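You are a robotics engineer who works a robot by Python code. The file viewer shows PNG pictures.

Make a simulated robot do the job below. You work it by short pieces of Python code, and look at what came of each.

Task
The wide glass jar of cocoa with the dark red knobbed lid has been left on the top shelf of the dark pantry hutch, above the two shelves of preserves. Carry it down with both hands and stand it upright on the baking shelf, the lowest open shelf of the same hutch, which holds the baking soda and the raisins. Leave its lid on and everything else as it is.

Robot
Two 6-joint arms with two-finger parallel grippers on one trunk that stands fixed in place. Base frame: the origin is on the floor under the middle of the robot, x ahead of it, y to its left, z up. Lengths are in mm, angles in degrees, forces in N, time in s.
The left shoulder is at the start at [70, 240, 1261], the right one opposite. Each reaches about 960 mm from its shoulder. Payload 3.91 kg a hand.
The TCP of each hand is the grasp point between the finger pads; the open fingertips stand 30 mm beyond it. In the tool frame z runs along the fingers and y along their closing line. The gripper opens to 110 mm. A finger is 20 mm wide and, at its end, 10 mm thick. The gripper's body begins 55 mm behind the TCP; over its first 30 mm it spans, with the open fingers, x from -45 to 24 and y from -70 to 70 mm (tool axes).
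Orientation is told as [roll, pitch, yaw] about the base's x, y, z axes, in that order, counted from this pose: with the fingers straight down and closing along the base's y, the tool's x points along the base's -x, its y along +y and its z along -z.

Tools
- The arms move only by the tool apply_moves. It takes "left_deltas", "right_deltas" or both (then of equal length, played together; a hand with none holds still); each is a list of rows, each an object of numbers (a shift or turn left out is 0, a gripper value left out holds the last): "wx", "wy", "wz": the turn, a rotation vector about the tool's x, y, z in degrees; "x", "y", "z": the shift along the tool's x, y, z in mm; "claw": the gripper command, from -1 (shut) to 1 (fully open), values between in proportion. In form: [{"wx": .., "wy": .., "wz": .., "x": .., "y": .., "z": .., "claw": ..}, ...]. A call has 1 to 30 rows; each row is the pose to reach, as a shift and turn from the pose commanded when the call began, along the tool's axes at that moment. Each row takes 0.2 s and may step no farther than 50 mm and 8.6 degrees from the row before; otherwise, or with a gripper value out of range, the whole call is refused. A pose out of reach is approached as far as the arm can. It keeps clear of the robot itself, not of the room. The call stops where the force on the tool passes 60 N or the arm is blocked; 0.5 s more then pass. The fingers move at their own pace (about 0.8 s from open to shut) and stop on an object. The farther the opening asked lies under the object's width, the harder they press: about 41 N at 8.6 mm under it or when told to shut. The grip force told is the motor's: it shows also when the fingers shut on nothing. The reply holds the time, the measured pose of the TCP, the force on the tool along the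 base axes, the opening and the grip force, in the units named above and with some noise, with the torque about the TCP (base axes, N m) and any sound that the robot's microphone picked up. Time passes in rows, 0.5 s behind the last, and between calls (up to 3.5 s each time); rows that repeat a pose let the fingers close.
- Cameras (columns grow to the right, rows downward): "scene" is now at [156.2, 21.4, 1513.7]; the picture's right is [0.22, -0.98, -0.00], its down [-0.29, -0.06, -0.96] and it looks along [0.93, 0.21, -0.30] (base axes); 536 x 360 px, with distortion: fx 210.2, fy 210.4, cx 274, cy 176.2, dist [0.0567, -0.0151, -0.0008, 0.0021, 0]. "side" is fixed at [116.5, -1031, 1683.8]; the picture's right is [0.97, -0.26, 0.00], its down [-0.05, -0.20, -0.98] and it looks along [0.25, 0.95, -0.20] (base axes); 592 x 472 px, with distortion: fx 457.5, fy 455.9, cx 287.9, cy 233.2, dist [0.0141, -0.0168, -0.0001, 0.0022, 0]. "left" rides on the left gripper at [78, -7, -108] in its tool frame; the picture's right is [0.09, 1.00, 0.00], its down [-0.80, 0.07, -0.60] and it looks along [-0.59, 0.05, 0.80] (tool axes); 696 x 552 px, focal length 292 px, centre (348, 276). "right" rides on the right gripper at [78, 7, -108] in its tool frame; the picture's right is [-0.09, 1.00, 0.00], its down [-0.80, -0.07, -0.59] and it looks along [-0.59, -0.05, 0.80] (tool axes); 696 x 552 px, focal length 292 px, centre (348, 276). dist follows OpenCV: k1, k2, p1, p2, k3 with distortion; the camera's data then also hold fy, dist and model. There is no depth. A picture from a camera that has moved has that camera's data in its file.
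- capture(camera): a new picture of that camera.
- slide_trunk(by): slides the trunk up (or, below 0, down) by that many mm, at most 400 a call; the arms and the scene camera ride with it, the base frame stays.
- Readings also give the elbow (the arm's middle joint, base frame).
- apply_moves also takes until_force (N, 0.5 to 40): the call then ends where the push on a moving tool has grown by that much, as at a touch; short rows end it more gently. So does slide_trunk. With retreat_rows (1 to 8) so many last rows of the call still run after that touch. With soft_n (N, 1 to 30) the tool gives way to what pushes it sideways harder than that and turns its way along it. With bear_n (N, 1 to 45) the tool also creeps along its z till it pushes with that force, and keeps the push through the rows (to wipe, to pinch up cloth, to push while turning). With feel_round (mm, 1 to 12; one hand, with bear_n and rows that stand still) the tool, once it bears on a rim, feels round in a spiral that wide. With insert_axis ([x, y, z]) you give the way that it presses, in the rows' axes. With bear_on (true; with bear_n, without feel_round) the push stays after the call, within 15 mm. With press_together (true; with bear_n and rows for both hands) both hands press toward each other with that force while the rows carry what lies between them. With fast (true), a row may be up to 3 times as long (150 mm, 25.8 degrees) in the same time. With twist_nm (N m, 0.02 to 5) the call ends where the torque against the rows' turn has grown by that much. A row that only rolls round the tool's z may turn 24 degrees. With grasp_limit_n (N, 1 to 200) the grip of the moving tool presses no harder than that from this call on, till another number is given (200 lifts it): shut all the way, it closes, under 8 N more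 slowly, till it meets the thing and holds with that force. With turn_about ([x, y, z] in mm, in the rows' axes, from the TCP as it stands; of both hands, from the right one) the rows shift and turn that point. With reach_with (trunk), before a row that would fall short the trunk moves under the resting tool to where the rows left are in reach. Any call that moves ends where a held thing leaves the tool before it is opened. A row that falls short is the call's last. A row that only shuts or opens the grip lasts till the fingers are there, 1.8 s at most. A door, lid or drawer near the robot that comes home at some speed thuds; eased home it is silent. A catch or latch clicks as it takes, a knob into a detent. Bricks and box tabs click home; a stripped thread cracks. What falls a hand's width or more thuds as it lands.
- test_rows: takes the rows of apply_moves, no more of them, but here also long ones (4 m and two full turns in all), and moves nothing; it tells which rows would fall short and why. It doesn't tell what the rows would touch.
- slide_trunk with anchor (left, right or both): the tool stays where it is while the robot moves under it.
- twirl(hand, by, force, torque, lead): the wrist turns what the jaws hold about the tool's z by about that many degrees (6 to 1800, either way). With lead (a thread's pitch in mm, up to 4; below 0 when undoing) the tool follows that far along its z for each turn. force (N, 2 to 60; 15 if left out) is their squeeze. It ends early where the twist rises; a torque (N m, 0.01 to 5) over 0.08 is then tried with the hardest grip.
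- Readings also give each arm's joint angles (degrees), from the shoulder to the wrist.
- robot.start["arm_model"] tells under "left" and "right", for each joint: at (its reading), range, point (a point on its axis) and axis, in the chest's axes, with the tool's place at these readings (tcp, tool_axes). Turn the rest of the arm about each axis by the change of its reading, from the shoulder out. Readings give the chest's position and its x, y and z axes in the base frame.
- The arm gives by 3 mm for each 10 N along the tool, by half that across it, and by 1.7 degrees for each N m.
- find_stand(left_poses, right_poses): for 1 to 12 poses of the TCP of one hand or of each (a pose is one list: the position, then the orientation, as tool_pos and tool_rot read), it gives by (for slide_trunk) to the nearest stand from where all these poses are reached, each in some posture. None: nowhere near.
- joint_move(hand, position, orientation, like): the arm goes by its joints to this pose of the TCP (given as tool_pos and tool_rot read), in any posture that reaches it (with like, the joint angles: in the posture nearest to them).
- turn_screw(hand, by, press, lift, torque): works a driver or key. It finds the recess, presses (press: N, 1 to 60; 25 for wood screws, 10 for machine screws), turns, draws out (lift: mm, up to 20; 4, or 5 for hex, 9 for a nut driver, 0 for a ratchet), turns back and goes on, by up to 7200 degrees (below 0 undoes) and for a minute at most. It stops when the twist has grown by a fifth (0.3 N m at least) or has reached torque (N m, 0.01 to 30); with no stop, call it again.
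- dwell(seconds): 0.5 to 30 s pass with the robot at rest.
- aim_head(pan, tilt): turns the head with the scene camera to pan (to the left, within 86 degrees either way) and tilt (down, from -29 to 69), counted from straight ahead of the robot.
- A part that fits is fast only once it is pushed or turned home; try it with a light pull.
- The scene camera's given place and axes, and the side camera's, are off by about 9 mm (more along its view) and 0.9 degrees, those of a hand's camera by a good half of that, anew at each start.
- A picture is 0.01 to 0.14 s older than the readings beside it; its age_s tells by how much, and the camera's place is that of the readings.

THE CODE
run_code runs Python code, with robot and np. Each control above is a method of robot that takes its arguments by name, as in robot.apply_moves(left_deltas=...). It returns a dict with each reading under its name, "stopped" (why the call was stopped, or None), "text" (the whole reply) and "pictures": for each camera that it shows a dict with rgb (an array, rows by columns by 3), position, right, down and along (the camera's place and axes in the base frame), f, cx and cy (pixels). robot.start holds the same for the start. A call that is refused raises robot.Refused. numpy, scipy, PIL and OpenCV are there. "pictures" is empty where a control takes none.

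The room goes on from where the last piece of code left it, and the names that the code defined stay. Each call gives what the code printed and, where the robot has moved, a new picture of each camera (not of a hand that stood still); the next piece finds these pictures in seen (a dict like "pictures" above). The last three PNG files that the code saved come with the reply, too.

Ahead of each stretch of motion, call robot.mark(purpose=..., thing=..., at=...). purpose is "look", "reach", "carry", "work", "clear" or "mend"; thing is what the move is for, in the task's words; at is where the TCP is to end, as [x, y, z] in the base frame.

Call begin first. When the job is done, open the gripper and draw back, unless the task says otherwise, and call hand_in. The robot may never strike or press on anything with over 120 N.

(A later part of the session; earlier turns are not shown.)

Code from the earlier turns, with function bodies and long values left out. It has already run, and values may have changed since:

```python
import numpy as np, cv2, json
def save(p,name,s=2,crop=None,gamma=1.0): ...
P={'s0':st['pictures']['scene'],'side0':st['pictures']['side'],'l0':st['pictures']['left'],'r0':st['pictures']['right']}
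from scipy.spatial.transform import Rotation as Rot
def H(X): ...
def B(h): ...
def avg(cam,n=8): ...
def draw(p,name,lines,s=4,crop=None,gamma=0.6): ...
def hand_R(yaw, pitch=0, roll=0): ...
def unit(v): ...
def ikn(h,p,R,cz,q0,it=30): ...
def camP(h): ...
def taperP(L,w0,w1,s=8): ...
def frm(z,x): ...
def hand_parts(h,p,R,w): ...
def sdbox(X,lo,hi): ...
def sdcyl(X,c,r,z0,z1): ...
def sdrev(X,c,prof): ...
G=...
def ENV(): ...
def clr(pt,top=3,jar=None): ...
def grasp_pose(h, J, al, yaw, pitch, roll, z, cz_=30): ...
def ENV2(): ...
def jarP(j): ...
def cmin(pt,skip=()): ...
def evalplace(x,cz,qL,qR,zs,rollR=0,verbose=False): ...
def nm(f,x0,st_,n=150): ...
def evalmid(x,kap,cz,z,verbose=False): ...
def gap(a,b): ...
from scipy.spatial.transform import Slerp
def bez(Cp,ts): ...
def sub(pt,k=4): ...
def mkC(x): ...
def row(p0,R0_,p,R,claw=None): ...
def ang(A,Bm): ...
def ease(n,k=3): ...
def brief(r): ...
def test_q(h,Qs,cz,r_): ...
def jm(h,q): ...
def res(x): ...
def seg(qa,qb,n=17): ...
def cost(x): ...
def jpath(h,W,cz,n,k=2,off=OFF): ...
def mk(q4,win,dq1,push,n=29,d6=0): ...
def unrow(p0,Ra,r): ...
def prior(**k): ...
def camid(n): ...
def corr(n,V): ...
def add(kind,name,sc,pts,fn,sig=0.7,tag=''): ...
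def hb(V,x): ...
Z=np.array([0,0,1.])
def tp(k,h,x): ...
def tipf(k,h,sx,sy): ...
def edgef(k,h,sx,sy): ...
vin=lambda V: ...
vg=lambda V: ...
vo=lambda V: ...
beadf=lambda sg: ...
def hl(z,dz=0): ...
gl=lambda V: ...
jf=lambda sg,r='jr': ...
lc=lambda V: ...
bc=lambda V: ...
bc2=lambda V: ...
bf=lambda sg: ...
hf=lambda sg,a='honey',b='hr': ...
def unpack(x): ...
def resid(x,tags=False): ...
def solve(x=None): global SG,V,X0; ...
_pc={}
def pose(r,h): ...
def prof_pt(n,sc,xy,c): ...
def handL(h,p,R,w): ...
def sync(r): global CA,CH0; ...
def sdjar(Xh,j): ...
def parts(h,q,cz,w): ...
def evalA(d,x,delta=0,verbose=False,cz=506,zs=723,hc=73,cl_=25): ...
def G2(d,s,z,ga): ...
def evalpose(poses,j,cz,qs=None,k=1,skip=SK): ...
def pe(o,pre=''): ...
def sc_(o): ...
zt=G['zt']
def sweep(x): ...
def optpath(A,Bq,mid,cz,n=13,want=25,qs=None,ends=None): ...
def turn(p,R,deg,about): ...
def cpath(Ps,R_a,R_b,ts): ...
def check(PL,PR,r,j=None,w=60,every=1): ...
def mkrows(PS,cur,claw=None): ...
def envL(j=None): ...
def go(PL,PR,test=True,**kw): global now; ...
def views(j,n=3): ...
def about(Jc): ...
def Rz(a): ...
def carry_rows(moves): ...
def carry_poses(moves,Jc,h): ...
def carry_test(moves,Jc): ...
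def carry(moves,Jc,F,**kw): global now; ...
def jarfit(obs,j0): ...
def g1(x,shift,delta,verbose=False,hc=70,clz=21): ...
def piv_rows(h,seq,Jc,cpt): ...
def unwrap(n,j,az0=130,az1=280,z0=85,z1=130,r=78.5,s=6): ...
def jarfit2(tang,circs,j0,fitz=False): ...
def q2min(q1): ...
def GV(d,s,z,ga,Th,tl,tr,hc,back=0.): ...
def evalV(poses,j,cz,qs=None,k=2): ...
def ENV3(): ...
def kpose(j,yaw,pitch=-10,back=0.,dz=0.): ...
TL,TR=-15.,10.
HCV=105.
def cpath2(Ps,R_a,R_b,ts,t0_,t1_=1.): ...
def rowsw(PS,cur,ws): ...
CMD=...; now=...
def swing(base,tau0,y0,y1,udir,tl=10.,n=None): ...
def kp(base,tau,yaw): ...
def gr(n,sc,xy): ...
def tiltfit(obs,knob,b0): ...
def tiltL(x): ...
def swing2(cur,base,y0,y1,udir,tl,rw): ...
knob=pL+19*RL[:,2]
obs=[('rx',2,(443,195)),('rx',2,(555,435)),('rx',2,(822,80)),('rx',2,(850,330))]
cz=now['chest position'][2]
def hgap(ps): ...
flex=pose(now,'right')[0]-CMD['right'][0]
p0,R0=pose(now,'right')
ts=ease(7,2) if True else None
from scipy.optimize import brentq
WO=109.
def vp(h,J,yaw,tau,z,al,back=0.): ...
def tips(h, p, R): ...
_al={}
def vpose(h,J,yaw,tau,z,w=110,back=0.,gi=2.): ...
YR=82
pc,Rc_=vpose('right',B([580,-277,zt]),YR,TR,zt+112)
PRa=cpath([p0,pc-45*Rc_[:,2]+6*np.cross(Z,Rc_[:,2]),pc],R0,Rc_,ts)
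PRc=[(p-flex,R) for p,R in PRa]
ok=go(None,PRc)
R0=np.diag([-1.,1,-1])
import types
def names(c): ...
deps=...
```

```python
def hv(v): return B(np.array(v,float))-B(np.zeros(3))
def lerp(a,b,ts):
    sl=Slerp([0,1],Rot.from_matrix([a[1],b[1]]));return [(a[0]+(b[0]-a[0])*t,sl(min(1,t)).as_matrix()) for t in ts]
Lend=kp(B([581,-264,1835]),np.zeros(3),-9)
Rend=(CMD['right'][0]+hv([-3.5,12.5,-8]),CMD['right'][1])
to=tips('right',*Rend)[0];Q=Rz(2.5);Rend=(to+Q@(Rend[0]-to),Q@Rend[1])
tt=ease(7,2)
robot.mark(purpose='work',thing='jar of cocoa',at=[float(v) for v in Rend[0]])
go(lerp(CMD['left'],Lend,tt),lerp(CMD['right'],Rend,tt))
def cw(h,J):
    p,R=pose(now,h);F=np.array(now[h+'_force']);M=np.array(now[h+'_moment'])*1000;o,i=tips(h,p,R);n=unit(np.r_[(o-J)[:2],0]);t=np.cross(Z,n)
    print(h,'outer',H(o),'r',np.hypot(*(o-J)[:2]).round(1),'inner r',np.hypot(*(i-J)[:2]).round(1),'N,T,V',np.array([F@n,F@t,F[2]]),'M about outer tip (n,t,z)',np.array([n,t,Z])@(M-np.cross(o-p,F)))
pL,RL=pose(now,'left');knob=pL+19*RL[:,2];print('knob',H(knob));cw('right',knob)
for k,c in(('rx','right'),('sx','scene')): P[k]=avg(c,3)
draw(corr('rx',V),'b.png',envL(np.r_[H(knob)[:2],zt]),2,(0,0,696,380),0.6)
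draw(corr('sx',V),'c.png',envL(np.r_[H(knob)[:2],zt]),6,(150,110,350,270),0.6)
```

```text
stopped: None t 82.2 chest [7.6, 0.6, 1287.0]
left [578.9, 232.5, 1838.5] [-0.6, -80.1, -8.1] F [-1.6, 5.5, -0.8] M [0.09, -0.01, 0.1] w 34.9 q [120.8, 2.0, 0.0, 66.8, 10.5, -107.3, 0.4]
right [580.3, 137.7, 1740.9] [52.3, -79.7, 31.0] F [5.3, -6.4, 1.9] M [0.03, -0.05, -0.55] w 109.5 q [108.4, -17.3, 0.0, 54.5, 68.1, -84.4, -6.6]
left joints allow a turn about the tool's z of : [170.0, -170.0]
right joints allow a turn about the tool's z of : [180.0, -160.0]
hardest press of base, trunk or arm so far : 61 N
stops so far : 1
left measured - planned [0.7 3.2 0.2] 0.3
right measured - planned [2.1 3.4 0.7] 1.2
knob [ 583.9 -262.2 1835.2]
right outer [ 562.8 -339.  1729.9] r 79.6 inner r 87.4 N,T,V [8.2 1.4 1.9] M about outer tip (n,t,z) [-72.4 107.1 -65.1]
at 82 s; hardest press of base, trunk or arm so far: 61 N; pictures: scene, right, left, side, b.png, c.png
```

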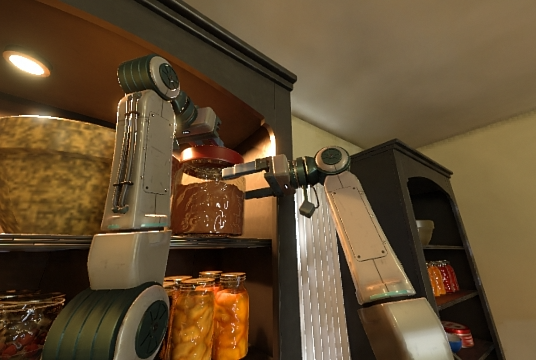

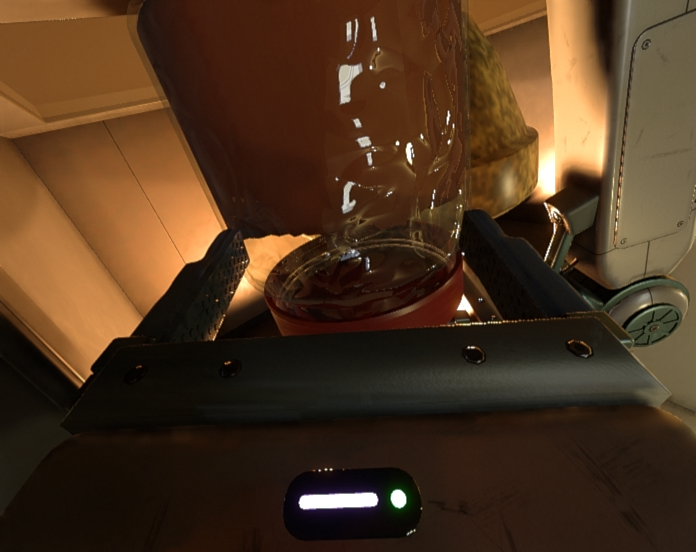

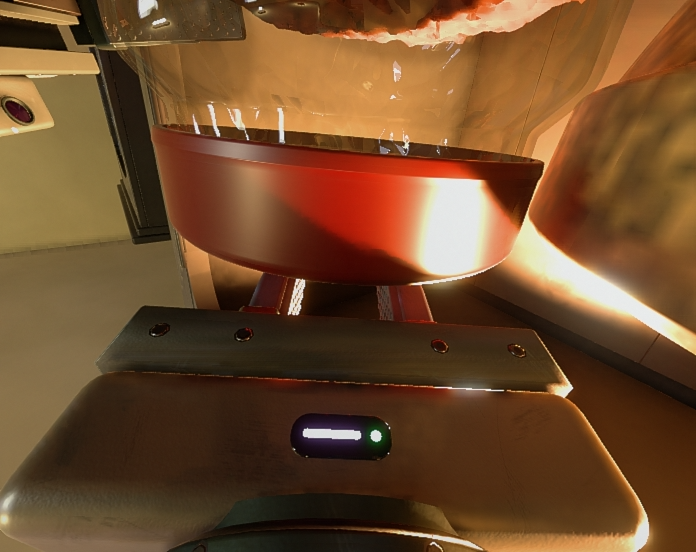

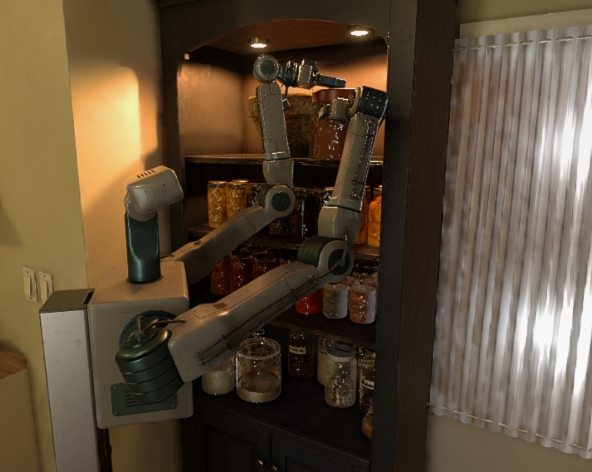

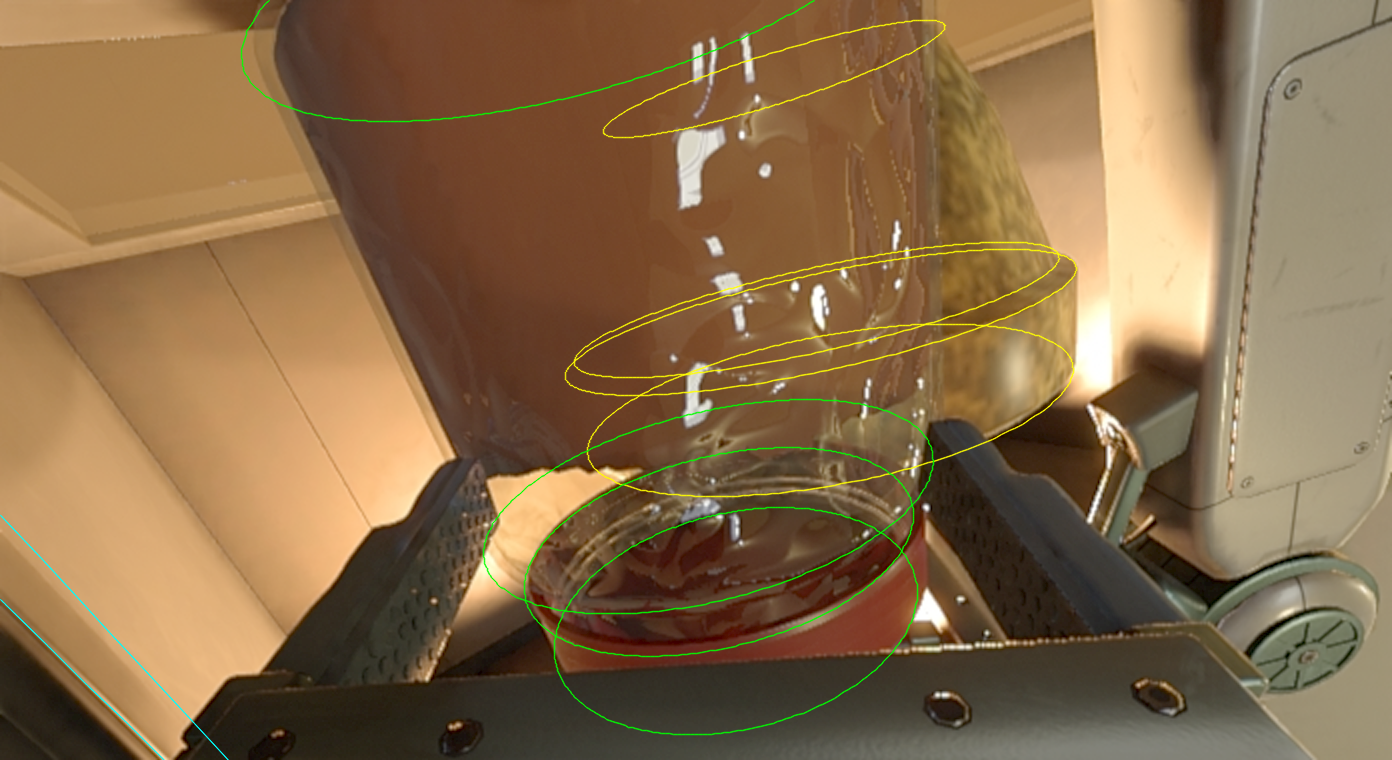

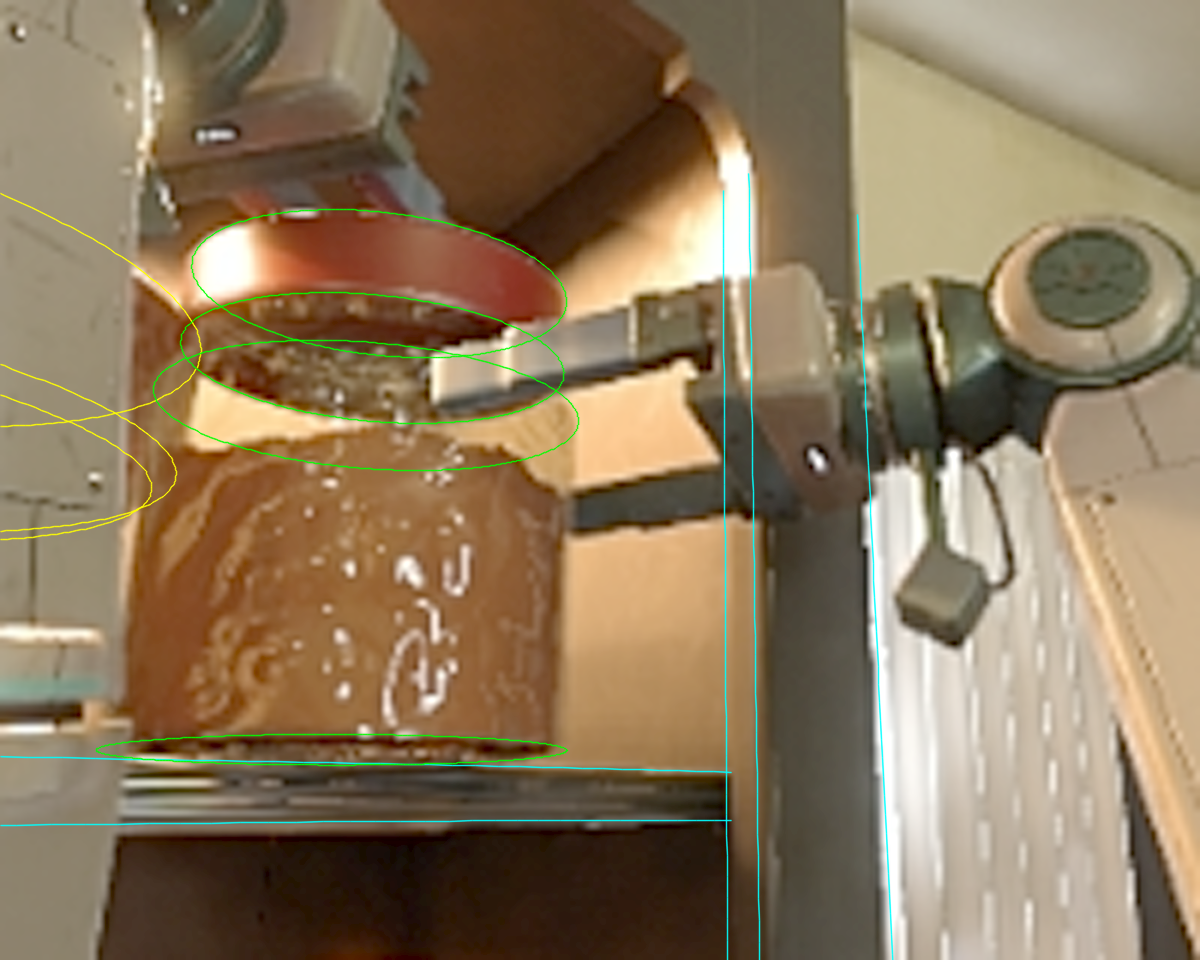

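```python
def Tc(r): return np.array(r['chest position'],float),np.array(r['chest axes'],float).T
c0_=(np.array([6.6,-2.8,1286.9]),np.array([[1.0,-0.0001,-0.0049],[0.0001,1.0,0.003],[0.0049,-0.003,1.0]]).T);c1_=Tc(now);print(now['chest axes'])
def fx(p,a,b): return b[0]+b[1]@a[1].T@(p-a[0])-p
for h in CMD:
    dfl=fx(CMD[h][0],c0_,c1_);print(h,'flex',dfl,'rest',pose(now,h)[0]-CMD[h][0]-dfl,'F',now[h+'_force'],'rot',np.degrees(Rot.from_matrix(pose(now,h)[1]@CMD[h][1].T).as_rotvec()))
P['lx']=avg('left',3)
save(P['rx'],'a.png',2,(0,0,696,380),0.6);draw(corr('lx',V),'b.png',envL(np.r_[H(knob)[:2],zt]),2,(0,0,696,380),0.7)
for d_,s_,Th in((584,-260,76),(584,-260,80),(584,-260,84)):
    tot=23;j=np.array([d_,s_,zt])
    g=lambda x:evalV(GV(*j,x[0],Th,min(x[1],-8),min(x[1],-8)+tot,HCV),j,np.clip(x[2],1180,1350))
    for c_ in(1290,1215):
        x=nm(lambda x:-sc_(g(x)),[3,-tot*0.6,c_],[1.5,3,15],70);pe(g(x),f'{d_,s_,Th,tot} {x}')
```

```text
[[1.0, 0.0001, -0.0055], [-0.0001, 1.0, -0.0005], [0.0055, 0.0005, 1.0]]
left flex [ 1.3  5.4 -1. ] rest [-0.6 -2.2  1.2] F [-1.6, 5.5, -0.8] rot [-0.1 -0.1  0.3]
right flex [ 1.3  5.1 -0.7] rest [ 0.8 -1.7  1.4] F [5.3, -6.4, 1.9] rot [-0.1  0.3 -1.2]
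(584, -260, 76, 23) [   5.6  -18.9 1278.8] [  97.8   -7.8    0.   111.9  -12.4 -108.5  -20.9] [106.1 -17.8   0.   58.2  65.9 -81.2  -9.8] 0.0 [(23, 'elbow', 'sh3'), (20, 'body', 'stileR'), (7, 'jar', 'bowl')] jm 4.4
(584, -260, 76, 23) [   3.9   -7.5 1228.9] [ 108.2   -5.     0.    98.4   -9.1 -111.4   -8.9] [122.2 -15.4   0.   35.5  69.1 -82.6  -6.4] 0.0 [(22, 'elbow', 'sh3'), (25, 'body', 'stileR'), (7, 'jar', 'bowl')] jm 3.6
(584, -260, 80, 23) [   3.8  -15.8 1292. ] [  97.2   -6.3    0.   113.    -9.6 -110.6  -17. ] [106.  -17.4   0.   56.6  68.3 -83.2  -9.4] 0.0 [(15, 'elbow', 'sh3'), (15, 'body', 'stileR'), (7, 'jar', 'bowl')] jm 4.4
(584, -260, 80, 23) [   5.6  -14.1 1216. ] [ 107.5   -6.4    0.    99.1  -11.6 -107.9  -14.7] [125.  -14.5   0.   26.1  77.3 -80.  -19.8] 0.0 [(27, 'elbow', 'sh3'), (10, 'body', 'stileR'), (7, 'jar', 'bowl')] jm 4.7
(584, -260, 84, 23) [   2.9  -12.2 1313.2] [  95.7   -5.8    0.   114.9   -8.8 -112.9  -13.8] [105.1 -17.1   0.   55.2  71.3 -85.7  -9.3] 0.0 [(11, 'elbow', 'sh3'), (7, 'body', 'stileR'), (7, 'jar', 'bowl')] jm 2.1
(584, -260, 84, 23) [   2.9  -14.4 1243.9] [ 103.9   -4.7    0.   104.5   -7.1 -109.7  -14. ] [117.7 -15.2   0.   37.1  76.  -81.7 -16.5] 0.0 [(12, 'elbow', 'sh3'), (7, 'body', 'stileR'), (7, 'jar', 'bowl')] jm 5.3
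at 82 s; hardest press of base, trunk or arm so far: 61 N; pictures: a.png, b.png
```

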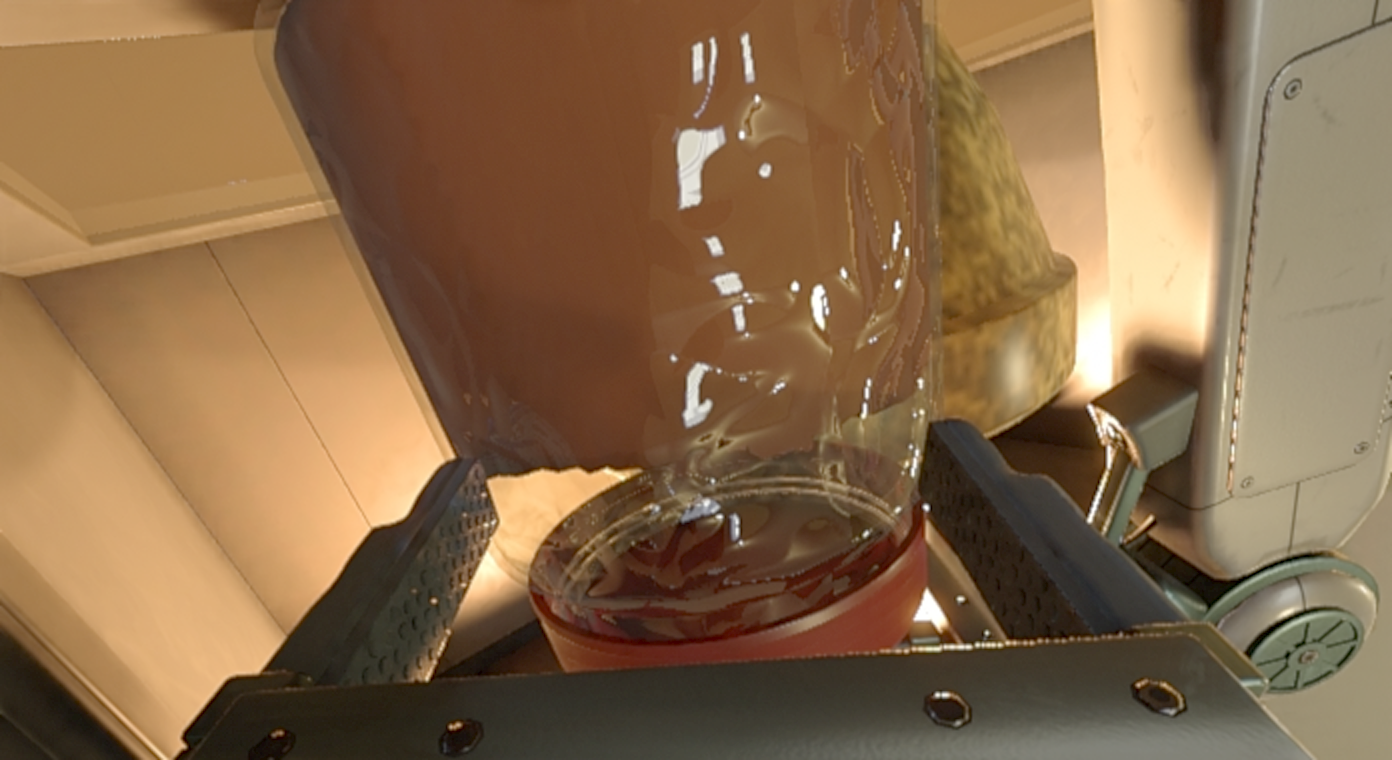

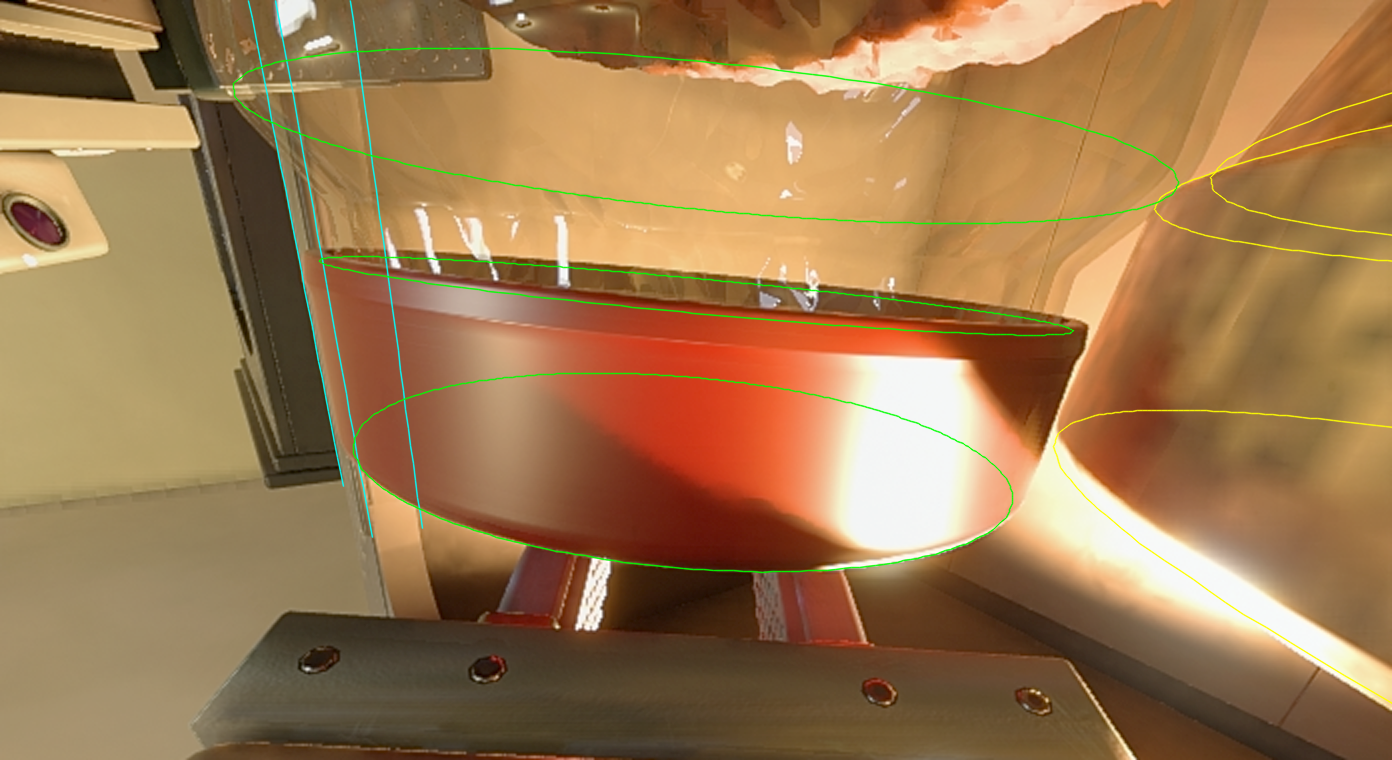

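```python
Jn=B([585,-259,zt]);o_=tips('right',*pose(now,'right'))[0];nR=unit(np.r_[(o_-Jn)[:2],0])
Lend=(CMD['left'][0]+2*nR,CMD['left'][1]);Rend=(CMD['right'][0]-1.0*nR+5*Z,CMD['right'][1])
tt=[0.5,1,1,1,1]
robot.mark(purpose='work',thing='jar of cocoa',at=[float(v) for v in Rend[0]])
go(lerp(CMD['left'],Lend,tt),lerp(CMD['right'],Rend,tt))
pL,RL=pose(now,'left');knob=pL+19*RL[:,2];print('knob',H(knob));cw('right',Jn)
```

```text
stopped: None t 83.3 chest [5.1, 0.3, 1286.9]
left [578.9, 232.5, 1838.5] [-0.5, -80.2, -8.2] F [-1.9, 8.6, 2.7] M [0.12, 0.05, 0.17] w 34.9 q [120.8, 1.9, 0.0, 66.8, 10.4, -107.2, 0.4]
right [579.9, 138.2, 1742.9] [53.2, -79.1, 30.2] F [4.9, -9.5, -5.6] M [-0.19, 0.35, -0.66] w 109.5 q [109.0, -17.2, 0.0, 53.8, 68.2, -84.5, -6.1]
left_mean force : [-1.56, 9.58, 1.69]
right_mean force : [4.43, -9.39, -5.86]
left joints allow a turn about the tool's z of : [170.0, -170.0]
right joints allow a turn about the tool's z of : [180.0, -160.0]
hardest press of base, trunk or arm so far : 61 N
stops so far : 1
left measured - planned [-0.3  4.9  0.2] 0.4
right measured - planned [ 2.2  3.1 -2.3] 1.5
knob [ 583.9 -262.2 1835.3]
right outer [ 562.8 -338.2 1731.2] r 82.3 inner r 88.3 N,T,V [10.7 -0.4 -5.6] M about outer tip (n,t,z) [-53.9  87.3  -9.5]
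at 83 s; hardest press of base, trunk or arm so far: 61 N; pictures: scene, side
```

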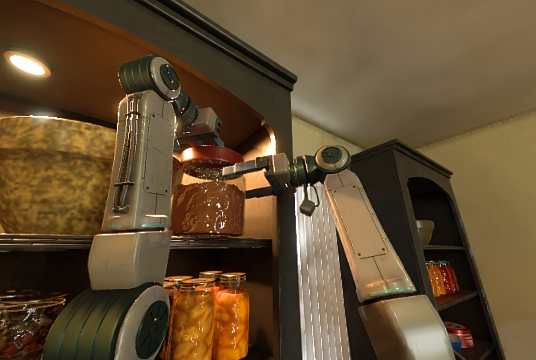

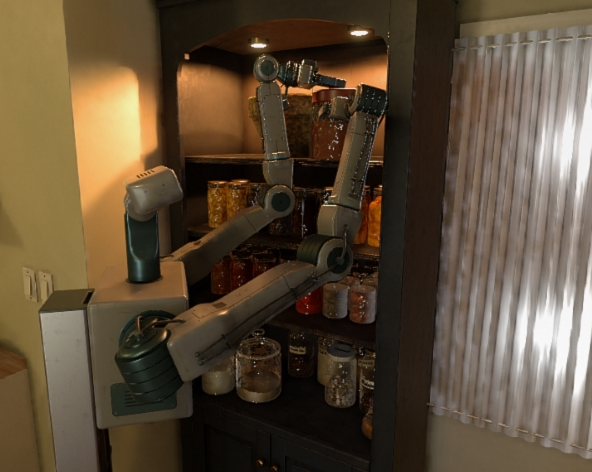

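```python
jn=np.array([585,-259.5,zt]);Jn=B(jn)
GA,THV,TL,TR,HCV=4.0,80.5,-14,10,106
pe(evalV(GV(*jn,GA,THV,TL,TR,HCV),jn,cz));print(hgap(GV(*jn,GA,THV,TL,TR,HCV)))
Lg=vpose('left',Jn,GA,TL,zt+HCV,gi=0.);Rg=vpose('right',Jn,GA+THV,TR,zt+HCV,gi=2.)
nL=unit(np.r_[(tips('left',*Lg)[0]-Jn)[:2],0]);aL=hand_R(GA,0,-90)[:,2]
Lpre=(Lg[0]-7*aL,Lg[1])
pk,Rk=pose(now,'left');zk=unit(np.r_[Rk[:2,2],0])
tt=ease(12,3)
Cp=[pk,pk-75*zk+8*Z,pk-125*zk+hv([-10,-25,10]),Lpre[0]-18*aL+70*Z,Lpre[0]]
PLa=[(pk,Rk)]*2+cpath2(Cp,Rk,Lpre[1],tt,0.1,0.85)
PRa=[Rg]*len(PLa)
check(PLa,PRa,now,jn,110)
print([round(float(np.linalg.norm(b[0]-a[0]))) for a,b in zip(PLa,PLa[1:])], Rg[0]-pose(now,'right')[0], Rg[0]-CMD['right'][0])
```

```text
[  98.6   -6.2    0.   111.2  -10.  -111.1  -15.4] [108.9 -16.8   0.   52.   69.9 -84.   -8.8] 0.0 [(15, 'elbow', 'sh3'), (13, 'body', 'stileR'), (6, 'jar', 'bowl')] jm 3.9
(17.7, 'fing', 'fing')
0 L [(4.4, 'fing', 'JAR'), (7.0, 'body', 'JAR')] R [(0.3, 'fing', 'JAR'), (12.8, 'body', 'stileR')] (68.8, 'body', 'fing') jm 8.1 6.2 q4 52 0.0
1 L [(4.4, 'fing', 'JAR'), (7.0, 'body', 'JAR')] R [(0.3, 'fing', 'JAR'), (12.8, 'body', 'stileR')] (68.8, 'body', 'fing') jm 8.1 6.2 q4 52 0.0
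2 L [(5.2, 'fing', 'JAR'), (11.7, 'body', 'JAR')] R [(0.3, 'fing', 'JAR'), (12.8, 'body', 'stileR')] (71.6, 'body', 'fing') jm 7.0 6.2 q4 52 0.0
3 L [(6.6, 'fing', 'JAR'), (17.8, 'fing', 'bowl')] R [(0.3, 'fing', 'JAR'), (12.8, 'body', 'stileR')] (73.7, 'fing', 'fing') jm 4.9 6.2 q4 52 0.0
4 L [(8.7, 'fing', 'JAR'), (19.2, 'fing', 'bowl')] R [(0.3, 'fing', 'JAR'), (12.8, 'body', 'stileR')] (71.9, 'fing', 'fing') jm 3.0 6.2 q4 52 0.0
5 L [(9.1, 'fing', 'JAR'), (21.8, 'fing', 'bowl')] R [(0.3, 'fing', 'JAR'), (12.8, 'body', 'stileR')] (66.6, 'fing', 'fing') jm 1.3 6.2 q4 52 0.0
6 L [(14.0, 'fing', 'JAR'), (23.3, 'fing', 'bowl')] R [(0.3, 'fing', 'JAR'), (12.8, 'body', 'stileR')] (59.5, 'fing', 'fing') jm 0.3 6.2 q4 52 0.0
7 L [(17.9, 'fing', 'JAR'), (23.9, 'fing', 'bowl')] R [(0.3, 'fing', 'JAR'), (12.8, 'body', 'stileR')] (49.1, 'fing', 'fing') jm -0.2 6.2 q4 52 0.0
8 L [(21.8, 'fing', 'JAR'), (27.0, 'fing', 'bowl')] R [(0.3, 'fing', 'JAR'), (12.8, 'body', 'stileR')] (33.8, 'fing', 'fing') jm 0.1 6.2 q4 52 0.0
9 L [(19.7, 'fing', 'JAR'), (29.8, 'fing', 'bowl')] R [(0.3, 'fing', 'JAR'), (12.8, 'body', 'stileR')] (13.5, 'fing', 'fing') jm 1.0 6.2 q4 52 0.0
10 L [(13.7, 'fing', 'JAR'), (30.8, 'elbow', 'sh3')] R [(0.3, 'fing', 'JAR'), (12.8, 'body', 'stileR')] (2.8, 'fing', 'fing') jm 2.9 6.2 q4 52 0.0
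11 L [(10.0, 'fing', 'JAR'), (19.3, 'elbow', 'sh3')] R [(0.3, 'fing', 'JAR'), (12.8, 'body', 'stileR')] (1.7, 'fing', 'fing') jm 3.1 6.2 q4 52 0.0
12 L [(7.2, 'fing', 'JAR'), (14.8, 'elbow', 'sh3')] R [(0.3, 'fing', 'JAR'), (12.8, 'body', 'stileR')] (9.6, 'fing', 'fing') jm 3.2 6.2 q4 52 0.0
13 L [(5.7, 'fing', 'JAR'), (13.4, 'elbow', 'sh3')] R [(0.3, 'fing', 'JAR'), (12.8, 'body', 'stileR')] (16.8, 'fing', 'fing') jm 3.2 6.2 q4 52 0.0
[0, 8, 15, 20, 22, 17, 15, 17, 21, 26, 22, 16, 8] [ 4.3  1.2 -1. ] [ 6.5  4.3 -3.3]
at 83 s; hardest press of base, trunk or arm so far: 61 N; pictures: none, as the robot has not moved
```

```python
def check2(PL,PR,r,j,wl,wr=None,czs=None):
    cz=r['chest position'][2];a=np.array(r['left_joint angles']);b=np.array(r['right_joint angles'])
    for i,(l_,r_) in enumerate(zip(PL,PR)):
        if czs is not None: cz=czs[i]
        a,e1=ikn('left',*l_,cz,a);b,e2=ikn('right',*r_,cz,b)
        A=parts('left',a,cz,wl[i]);Bq=parts('right',b,cz,110 if wr is None else wr[i])
        print(i,wl[i],'L',clr(A,2,j),'R',clr(Bq,1,j),gap(A,Bq),'jm',round(jm('left',a).min(),1),round(jm('right',b).min(),1),round(e1+e2,1))
Lpre=(Lg[0]-9*aL+1*nL,Lg[1])
tt=ease(14,3)
Cp=[pk,pk-80*zk+6*Z,pk-135*zk+5*Z,Lpre[0]-50*aL+30*Z,Lpre[0]-32*aL-8*Z,Lpre[0]-18*aL,Lpre[0]]
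PLa=[(pk,Rk)]*2+cpath2(Cp,Rk,Lpre[1],tt,0.06,0.55)
wl=[50]*11+[70,95,110,110,110]
Rpre=(Rg[0]+3*nR,Rg[1])
PRa=[(Rpre[0]+np.array([0,-6,0])*np.clip((9-i)/6,0,1),Rg[1]) for i in range(len(PLa))]
check2(PLa,[Rpre]*len(PLa),now,jn,wl)
print([round(float(np.linalg.norm(b[0]-a[0]))) for a,b in zip(PLa,PLa[1:])])
print(robot.test_rows(left_deltas=rowsw(PLa,CMD['left'],wl),right_deltas=mkrows(PRa,CMD['right']))['text'])
```

```text
0 50 L [(2.0, 'fing', 'JAR'), (7.0, 'body', 'JAR')] R [(3.0, 'fing', 'JAR')] (68.7, 'body', 'fing') jm 8.1 6.4 0.0
1 50 L [(2.0, 'fing', 'JAR'), (7.0, 'body', 'JAR')] R [(3.0, 'fing', 'JAR')] (68.7, 'body', 'fing') jm 8.1 6.4 0.0
2 50 L [(2.6, 'fing', 'JAR'), (13.6, 'body', 'JAR')] R [(3.0, 'fing', 'JAR')] (72.5, 'body', 'fing') jm 6.6 6.4 0.0
3 50 L [(4.2, 'fing', 'JAR'), (18.8, 'fore', 'top')] R [(3.0, 'fing', 'JAR')] (77.3, 'fing', 'fing') jm 4.0 6.4 0.0
4 50 L [(4.5, 'fing', 'JAR'), (23.4, 'fore', 'top')] R [(3.0, 'fing', 'JAR')] (74.1, 'fing', 'fing') jm 1.4 6.4 0.0
5 50 L [(1.5, 'fing', 'JAR'), (29.9, 'fore', 'top')] R [(3.0, 'fing', 'JAR')] (64.8, 'fing', 'fing') jm -1.2 6.4 0.0
6 50 L [(18.5, 'fing', 'JAR'), (39.2, 'fore', 'top')] R [(3.0, 'fing', 'JAR')] (55.1, 'fing', 'fing') jm -2.9 6.4 0.0
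7 50 L [(25.4, 'fing', 'JAR'), (50.6, 'elbow', 'jars3')] R [(3.0, 'fing', 'JAR')] (46.1, 'fing', 'fing') jm -3.4 6.4 0.0
8 50 L [(25.2, 'fing', 'JAR'), (43.3, 'elbow', 'sh3')] R [(3.0, 'fing', 'JAR')] (41.6, 'fing', 'fing') jm -2.4 6.4 0.0
9 50 L [(24.4, 'fing', 'JAR'), (30.0, 'elbow', 'sh3')] R [(3.0, 'fing', 'JAR')] (37.3, 'fing', 'fing') jm -1.4 6.4 0.0
10 50 L [(20.8, 'fing', 'JAR'), (23.5, 'elbow', 'sh3')] R [(3.0, 'fing', 'JAR')] (32.0, 'fing', 'fing') jm -1.3 6.4 0.0
11 70 L [(17.4, 'fing', 'JAR'), (19.7, 'elbow', 'sh3')] R [(3.0, 'fing', 'JAR')] (23.0, 'fing', 'fing') jm -0.6 6.4 0.0
12 95 L [(15.1, 'fing', 'JAR'), (16.9, 'elbow', 'sh3')] R [(3.0, 'fing', 'JAR')] (19.5, 'fing', 'fing') jm 0.6 6.4 0.0
13 110 L [(13.2, 'fing', 'JAR'), (15.4, 'elbow', 'sh3')] R [(3.0, 'fing', 'JAR')] (18.4, 'fing', 'fing') jm 1.7 6.4 0.0
14 110 L [(9.4, 'fing', 'JAR'), (14.5, 'elbow', 'sh3')] R [(3.0, 'fing', 'JAR')] (17.5, 'fing', 'fing') jm 2.4 6.4 0.0
15 110 L [(7.5, 'fing', 'JAR'), (13.7, 'elbow', 'sh3')] R [(3.0, 'fing', 'JAR')] (17.1, 'fing', 'fing') jm 2.8 6.4 0.0
[0, 11, 20, 26, 29, 25, 25, 24, 21, 17, 12, 9, 7, 5, 2]
left hand would fall short: row 6, 7, 8, 9, 10, 11 (row 6: joint 5 at its end (1 is at the shoulder); short by 7.0 mm and 1.0 degrees; another posture of the arm reaches the last pose; with reach_with the robot looks for a place from which the rows are in reach)
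at 83 s; hardest press of base, trunk or arm so far: 61 N; pictures: scene, side
```

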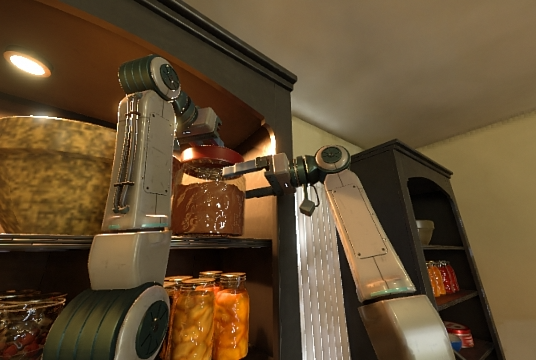

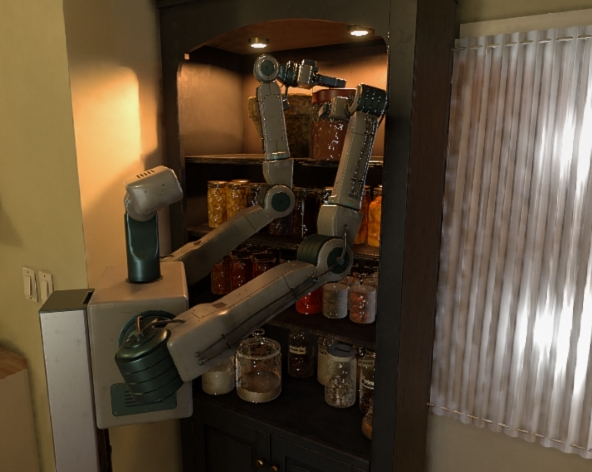

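```python
Cp=[pk,pk-80*zk+14*Z,pk-135*zk+18*Z,Lpre[0]-48*aL+30*Z,Lpre[0]-30*aL-8*Z,Lpre[0]-18*aL,Lpre[0]]
PLa=cpath2(Cp,Rk,Lpre[1],tt,0.06,0.6)
lL=np.cross(Z,aL)
PLa=[(pk,Rk)]*2+[(p,Rot.from_rotvec(-lL*np.radians(7*np.sin(np.pi*t**0.75))).as_matrix()@R) for (p,R),t in zip(PLa,tt)]
check2(PLa,[Rpre]*len(PLa),now,jn,wl)
print([round(float(np.linalg.norm(b[0]-a[0]))) for a,b in zip(PLa,PLa[1:])],[round(ang(a[1],b[1]),1) for a,b in zip(PLa,PLa[1:])])
print(robot.test_rows(left_deltas=rowsw(PLa,CMD['left'],wl),right_deltas=mkrows(PRa,CMD['right']))['text'])
```

```text
0 50 L [(2.0, 'fing', 'JAR'), (7.0, 'body', 'JAR')] R [(3.0, 'fing', 'JAR')] (68.7, 'body', 'fing') jm 8.1 6.4 0.0
1 50 L [(2.0, 'fing', 'JAR'), (7.0, 'body', 'JAR')] R [(3.0, 'fing', 'JAR')] (68.7, 'body', 'fing') jm 8.1 6.4 0.0
2 50 L [(4.4, 'fing', 'JAR'), (13.3, 'body', 'JAR')] R [(3.0, 'fing', 'JAR')] (71.9, 'body', 'fing') jm 7.5 6.4 0.0
3 50 L [(8.4, 'fing', 'JAR'), (17.4, 'fore', 'top')] R [(3.0, 'fing', 'JAR')] (79.7, 'fing', 'fing') jm 6.0 6.4 0.0
4 50 L [(11.4, 'fing', 'JAR'), (21.7, 'fore', 'top')] R [(3.0, 'fing', 'JAR')] (78.7, 'fing', 'fing') jm 4.7 6.4 0.0
5 50 L [(6.8, 'fing', 'JAR'), (28.7, 'fore', 'top')] R [(3.0, 'fing', 'JAR')] (72.7, 'fing', 'fing') jm 3.3 6.4 0.0
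6 50 L [(17.1, 'fing', 'JAR'), (38.6, 'fore', 'top')] R [(3.0, 'fing', 'JAR')] (61.8, 'fing', 'fing') jm 2.2 6.4 0.0
7 50 L [(26.8, 'fing', 'JAR'), (44.7, 'elbow', 'jars3')] R [(3.0, 'fing', 'JAR')] (49.2, 'fing', 'fing') jm 1.9 6.4 0.0
8 50 L [(23.8, 'fing', 'JAR'), (30.8, 'elbow', 'sh3')] R [(3.0, 'fing', 'JAR')] (40.5, 'fing', 'fing') jm 2.5 6.4 0.0
9 50 L [(19.7, 'elbow', 'sh3'), (22.6, 'fing', 'JAR')] R [(3.0, 'fing', 'JAR')] (35.9, 'fing', 'fing') jm 4.3 6.4 0.0
10 50 L [(17.9, 'elbow', 'sh3'), (19.1, 'fing', 'JAR')] R [(3.0, 'fing', 'JAR')] (31.4, 'fing', 'fing') jm 3.7 6.4 0.0
11 70 L [(16.0, 'fing', 'JAR'), (16.8, 'elbow', 'sh3')] R [(3.0, 'fing', 'JAR')] (21.8, 'fing', 'fing') jm 3.2 6.4 0.0
12 95 L [(14.3, 'fing', 'JAR'), (16.2, 'elbow', 'sh3')] R [(3.0, 'fing', 'JAR')] (18.4, 'fing', 'fing') jm 2.9 6.4 0.0
13 110 L [(12.9, 'fing', 'JAR'), (15.1, 'elbow', 'sh3')] R [(3.0, 'fing', 'JAR')] (17.8, 'fing', 'fing') jm 2.8 6.4 0.0
14 110 L [(9.3, 'fing', 'JAR'), (14.2, 'elbow', 'sh3')] R [(3.0, 'fing', 'JAR')] (17.3, 'fing', 'fing') jm 2.8 6.4 0.0
15 110 L [(7.5, 'fing', 'JAR'), (13.7, 'elbow', 'sh3')] R [(3.0, 'fing', 'JAR')] (17.1, 'fing', 'fing') jm 2.8 6.4 0.0
[0, 11, 20, 26, 29, 25, 25, 25, 23, 18, 13, 9, 6, 5, 2] [np.float64(0.0), np.float64(1.3), np.float64(1.9), np.float64(4.6), np.float64(5.4), np.float64(4.8), np.float64(4.3), np.float64(3.9), np.float64(3.6), np.float64(0.7), np.float64(1.3), np.float64(1.4), np.float64(1.1), np.float64(0.8), np.float64(0.4)]
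every row is in reach
at 83 s; hardest press of base, trunk or arm so far: 61 N; pictures: scene, side
```

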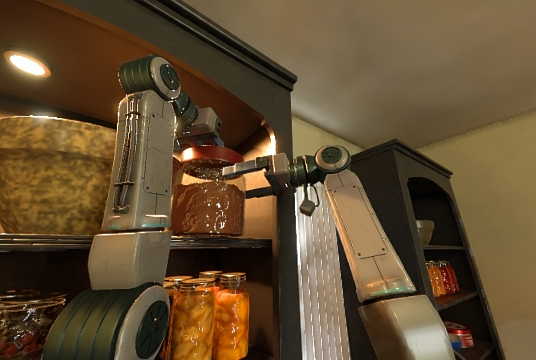

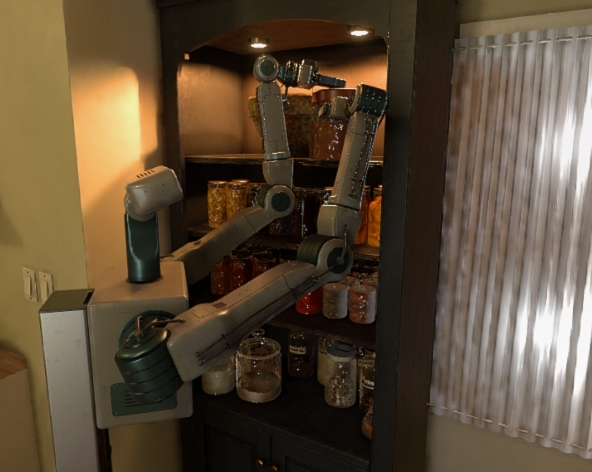

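```python
rl=rowsw(PLa,CMD['left'],wl);rl[0].pop('claw');rr=mkrows(PRa,CMD['right'])
robot.mark(purpose='reach',thing='jar of cocoa',at=[float(v) for v in Lpre[0]])
now=robot.apply_moves(left_deltas=rl,right_deltas=rr);brief(now)
if not now['stopped']: CMD['left']=PLa[-1];CMD['right']=PRa[-1]
for h in CMD: print(h,pose(now,h)[0]-CMD[h][0],ang(pose(now,h)[1],CMD[h][1]));cw(h,Jn)
views(jn)
draw(corr('sx',V),'c.png',envL(jn),5,(70,90,350,290),0.6)
```

```text
stopped: None t 88.0 chest [5.4, -2.0, 1287.3]
left [494.1, 223.6, 1717.3] [128.2, -75.9, -124.0] F [0.1, -0.4, 0.3] M [0.02, -0.01, -0.01] w 109.8 q [99.2, -5.0, 0.0, 112.2, -8.9, -112.3, -14.9]
right [584.3, 138.2, 1742.3] [53.1, -80.0, 30.9] F [-0.3, -5.4, -0.3] M [-0.07, 0.08, -0.29] w 108.9 q [109.2, -17.3, 0.0, 51.8, 69.2, -83.6, -8.6]
left joints allow a turn about the tool's z of : [150.0, -180.0]
right joints allow a turn about the tool's z of : [180.0, -160.0]
hardest press of base, trunk or arm so far : 61 N
stops so far : 1
left [0.3 0.1 0.9] 0.2271802502267774
left outer [ 563.4 -172.1 1732.3] r 90.1 inner r 90.8 N,T,V [-0.3  0.3  0.3] M about outer tip (n,t,z) [0.1 4.7 5.5]
right [-1.4  1.4  0.4] 0.5680974239449851
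right outer [ 566.3 -340.8 1731.6] r 83.4 inner r 85.7 N,T,V [ 4.4 -3.1 -0.3] M about outer tip (n,t,z) [-53.3  27.6   8.2]
at 88 s; hardest press of base, trunk or arm so far: 61 N; pictures: scene, right, left, side, a.png, b.png, c.png
```

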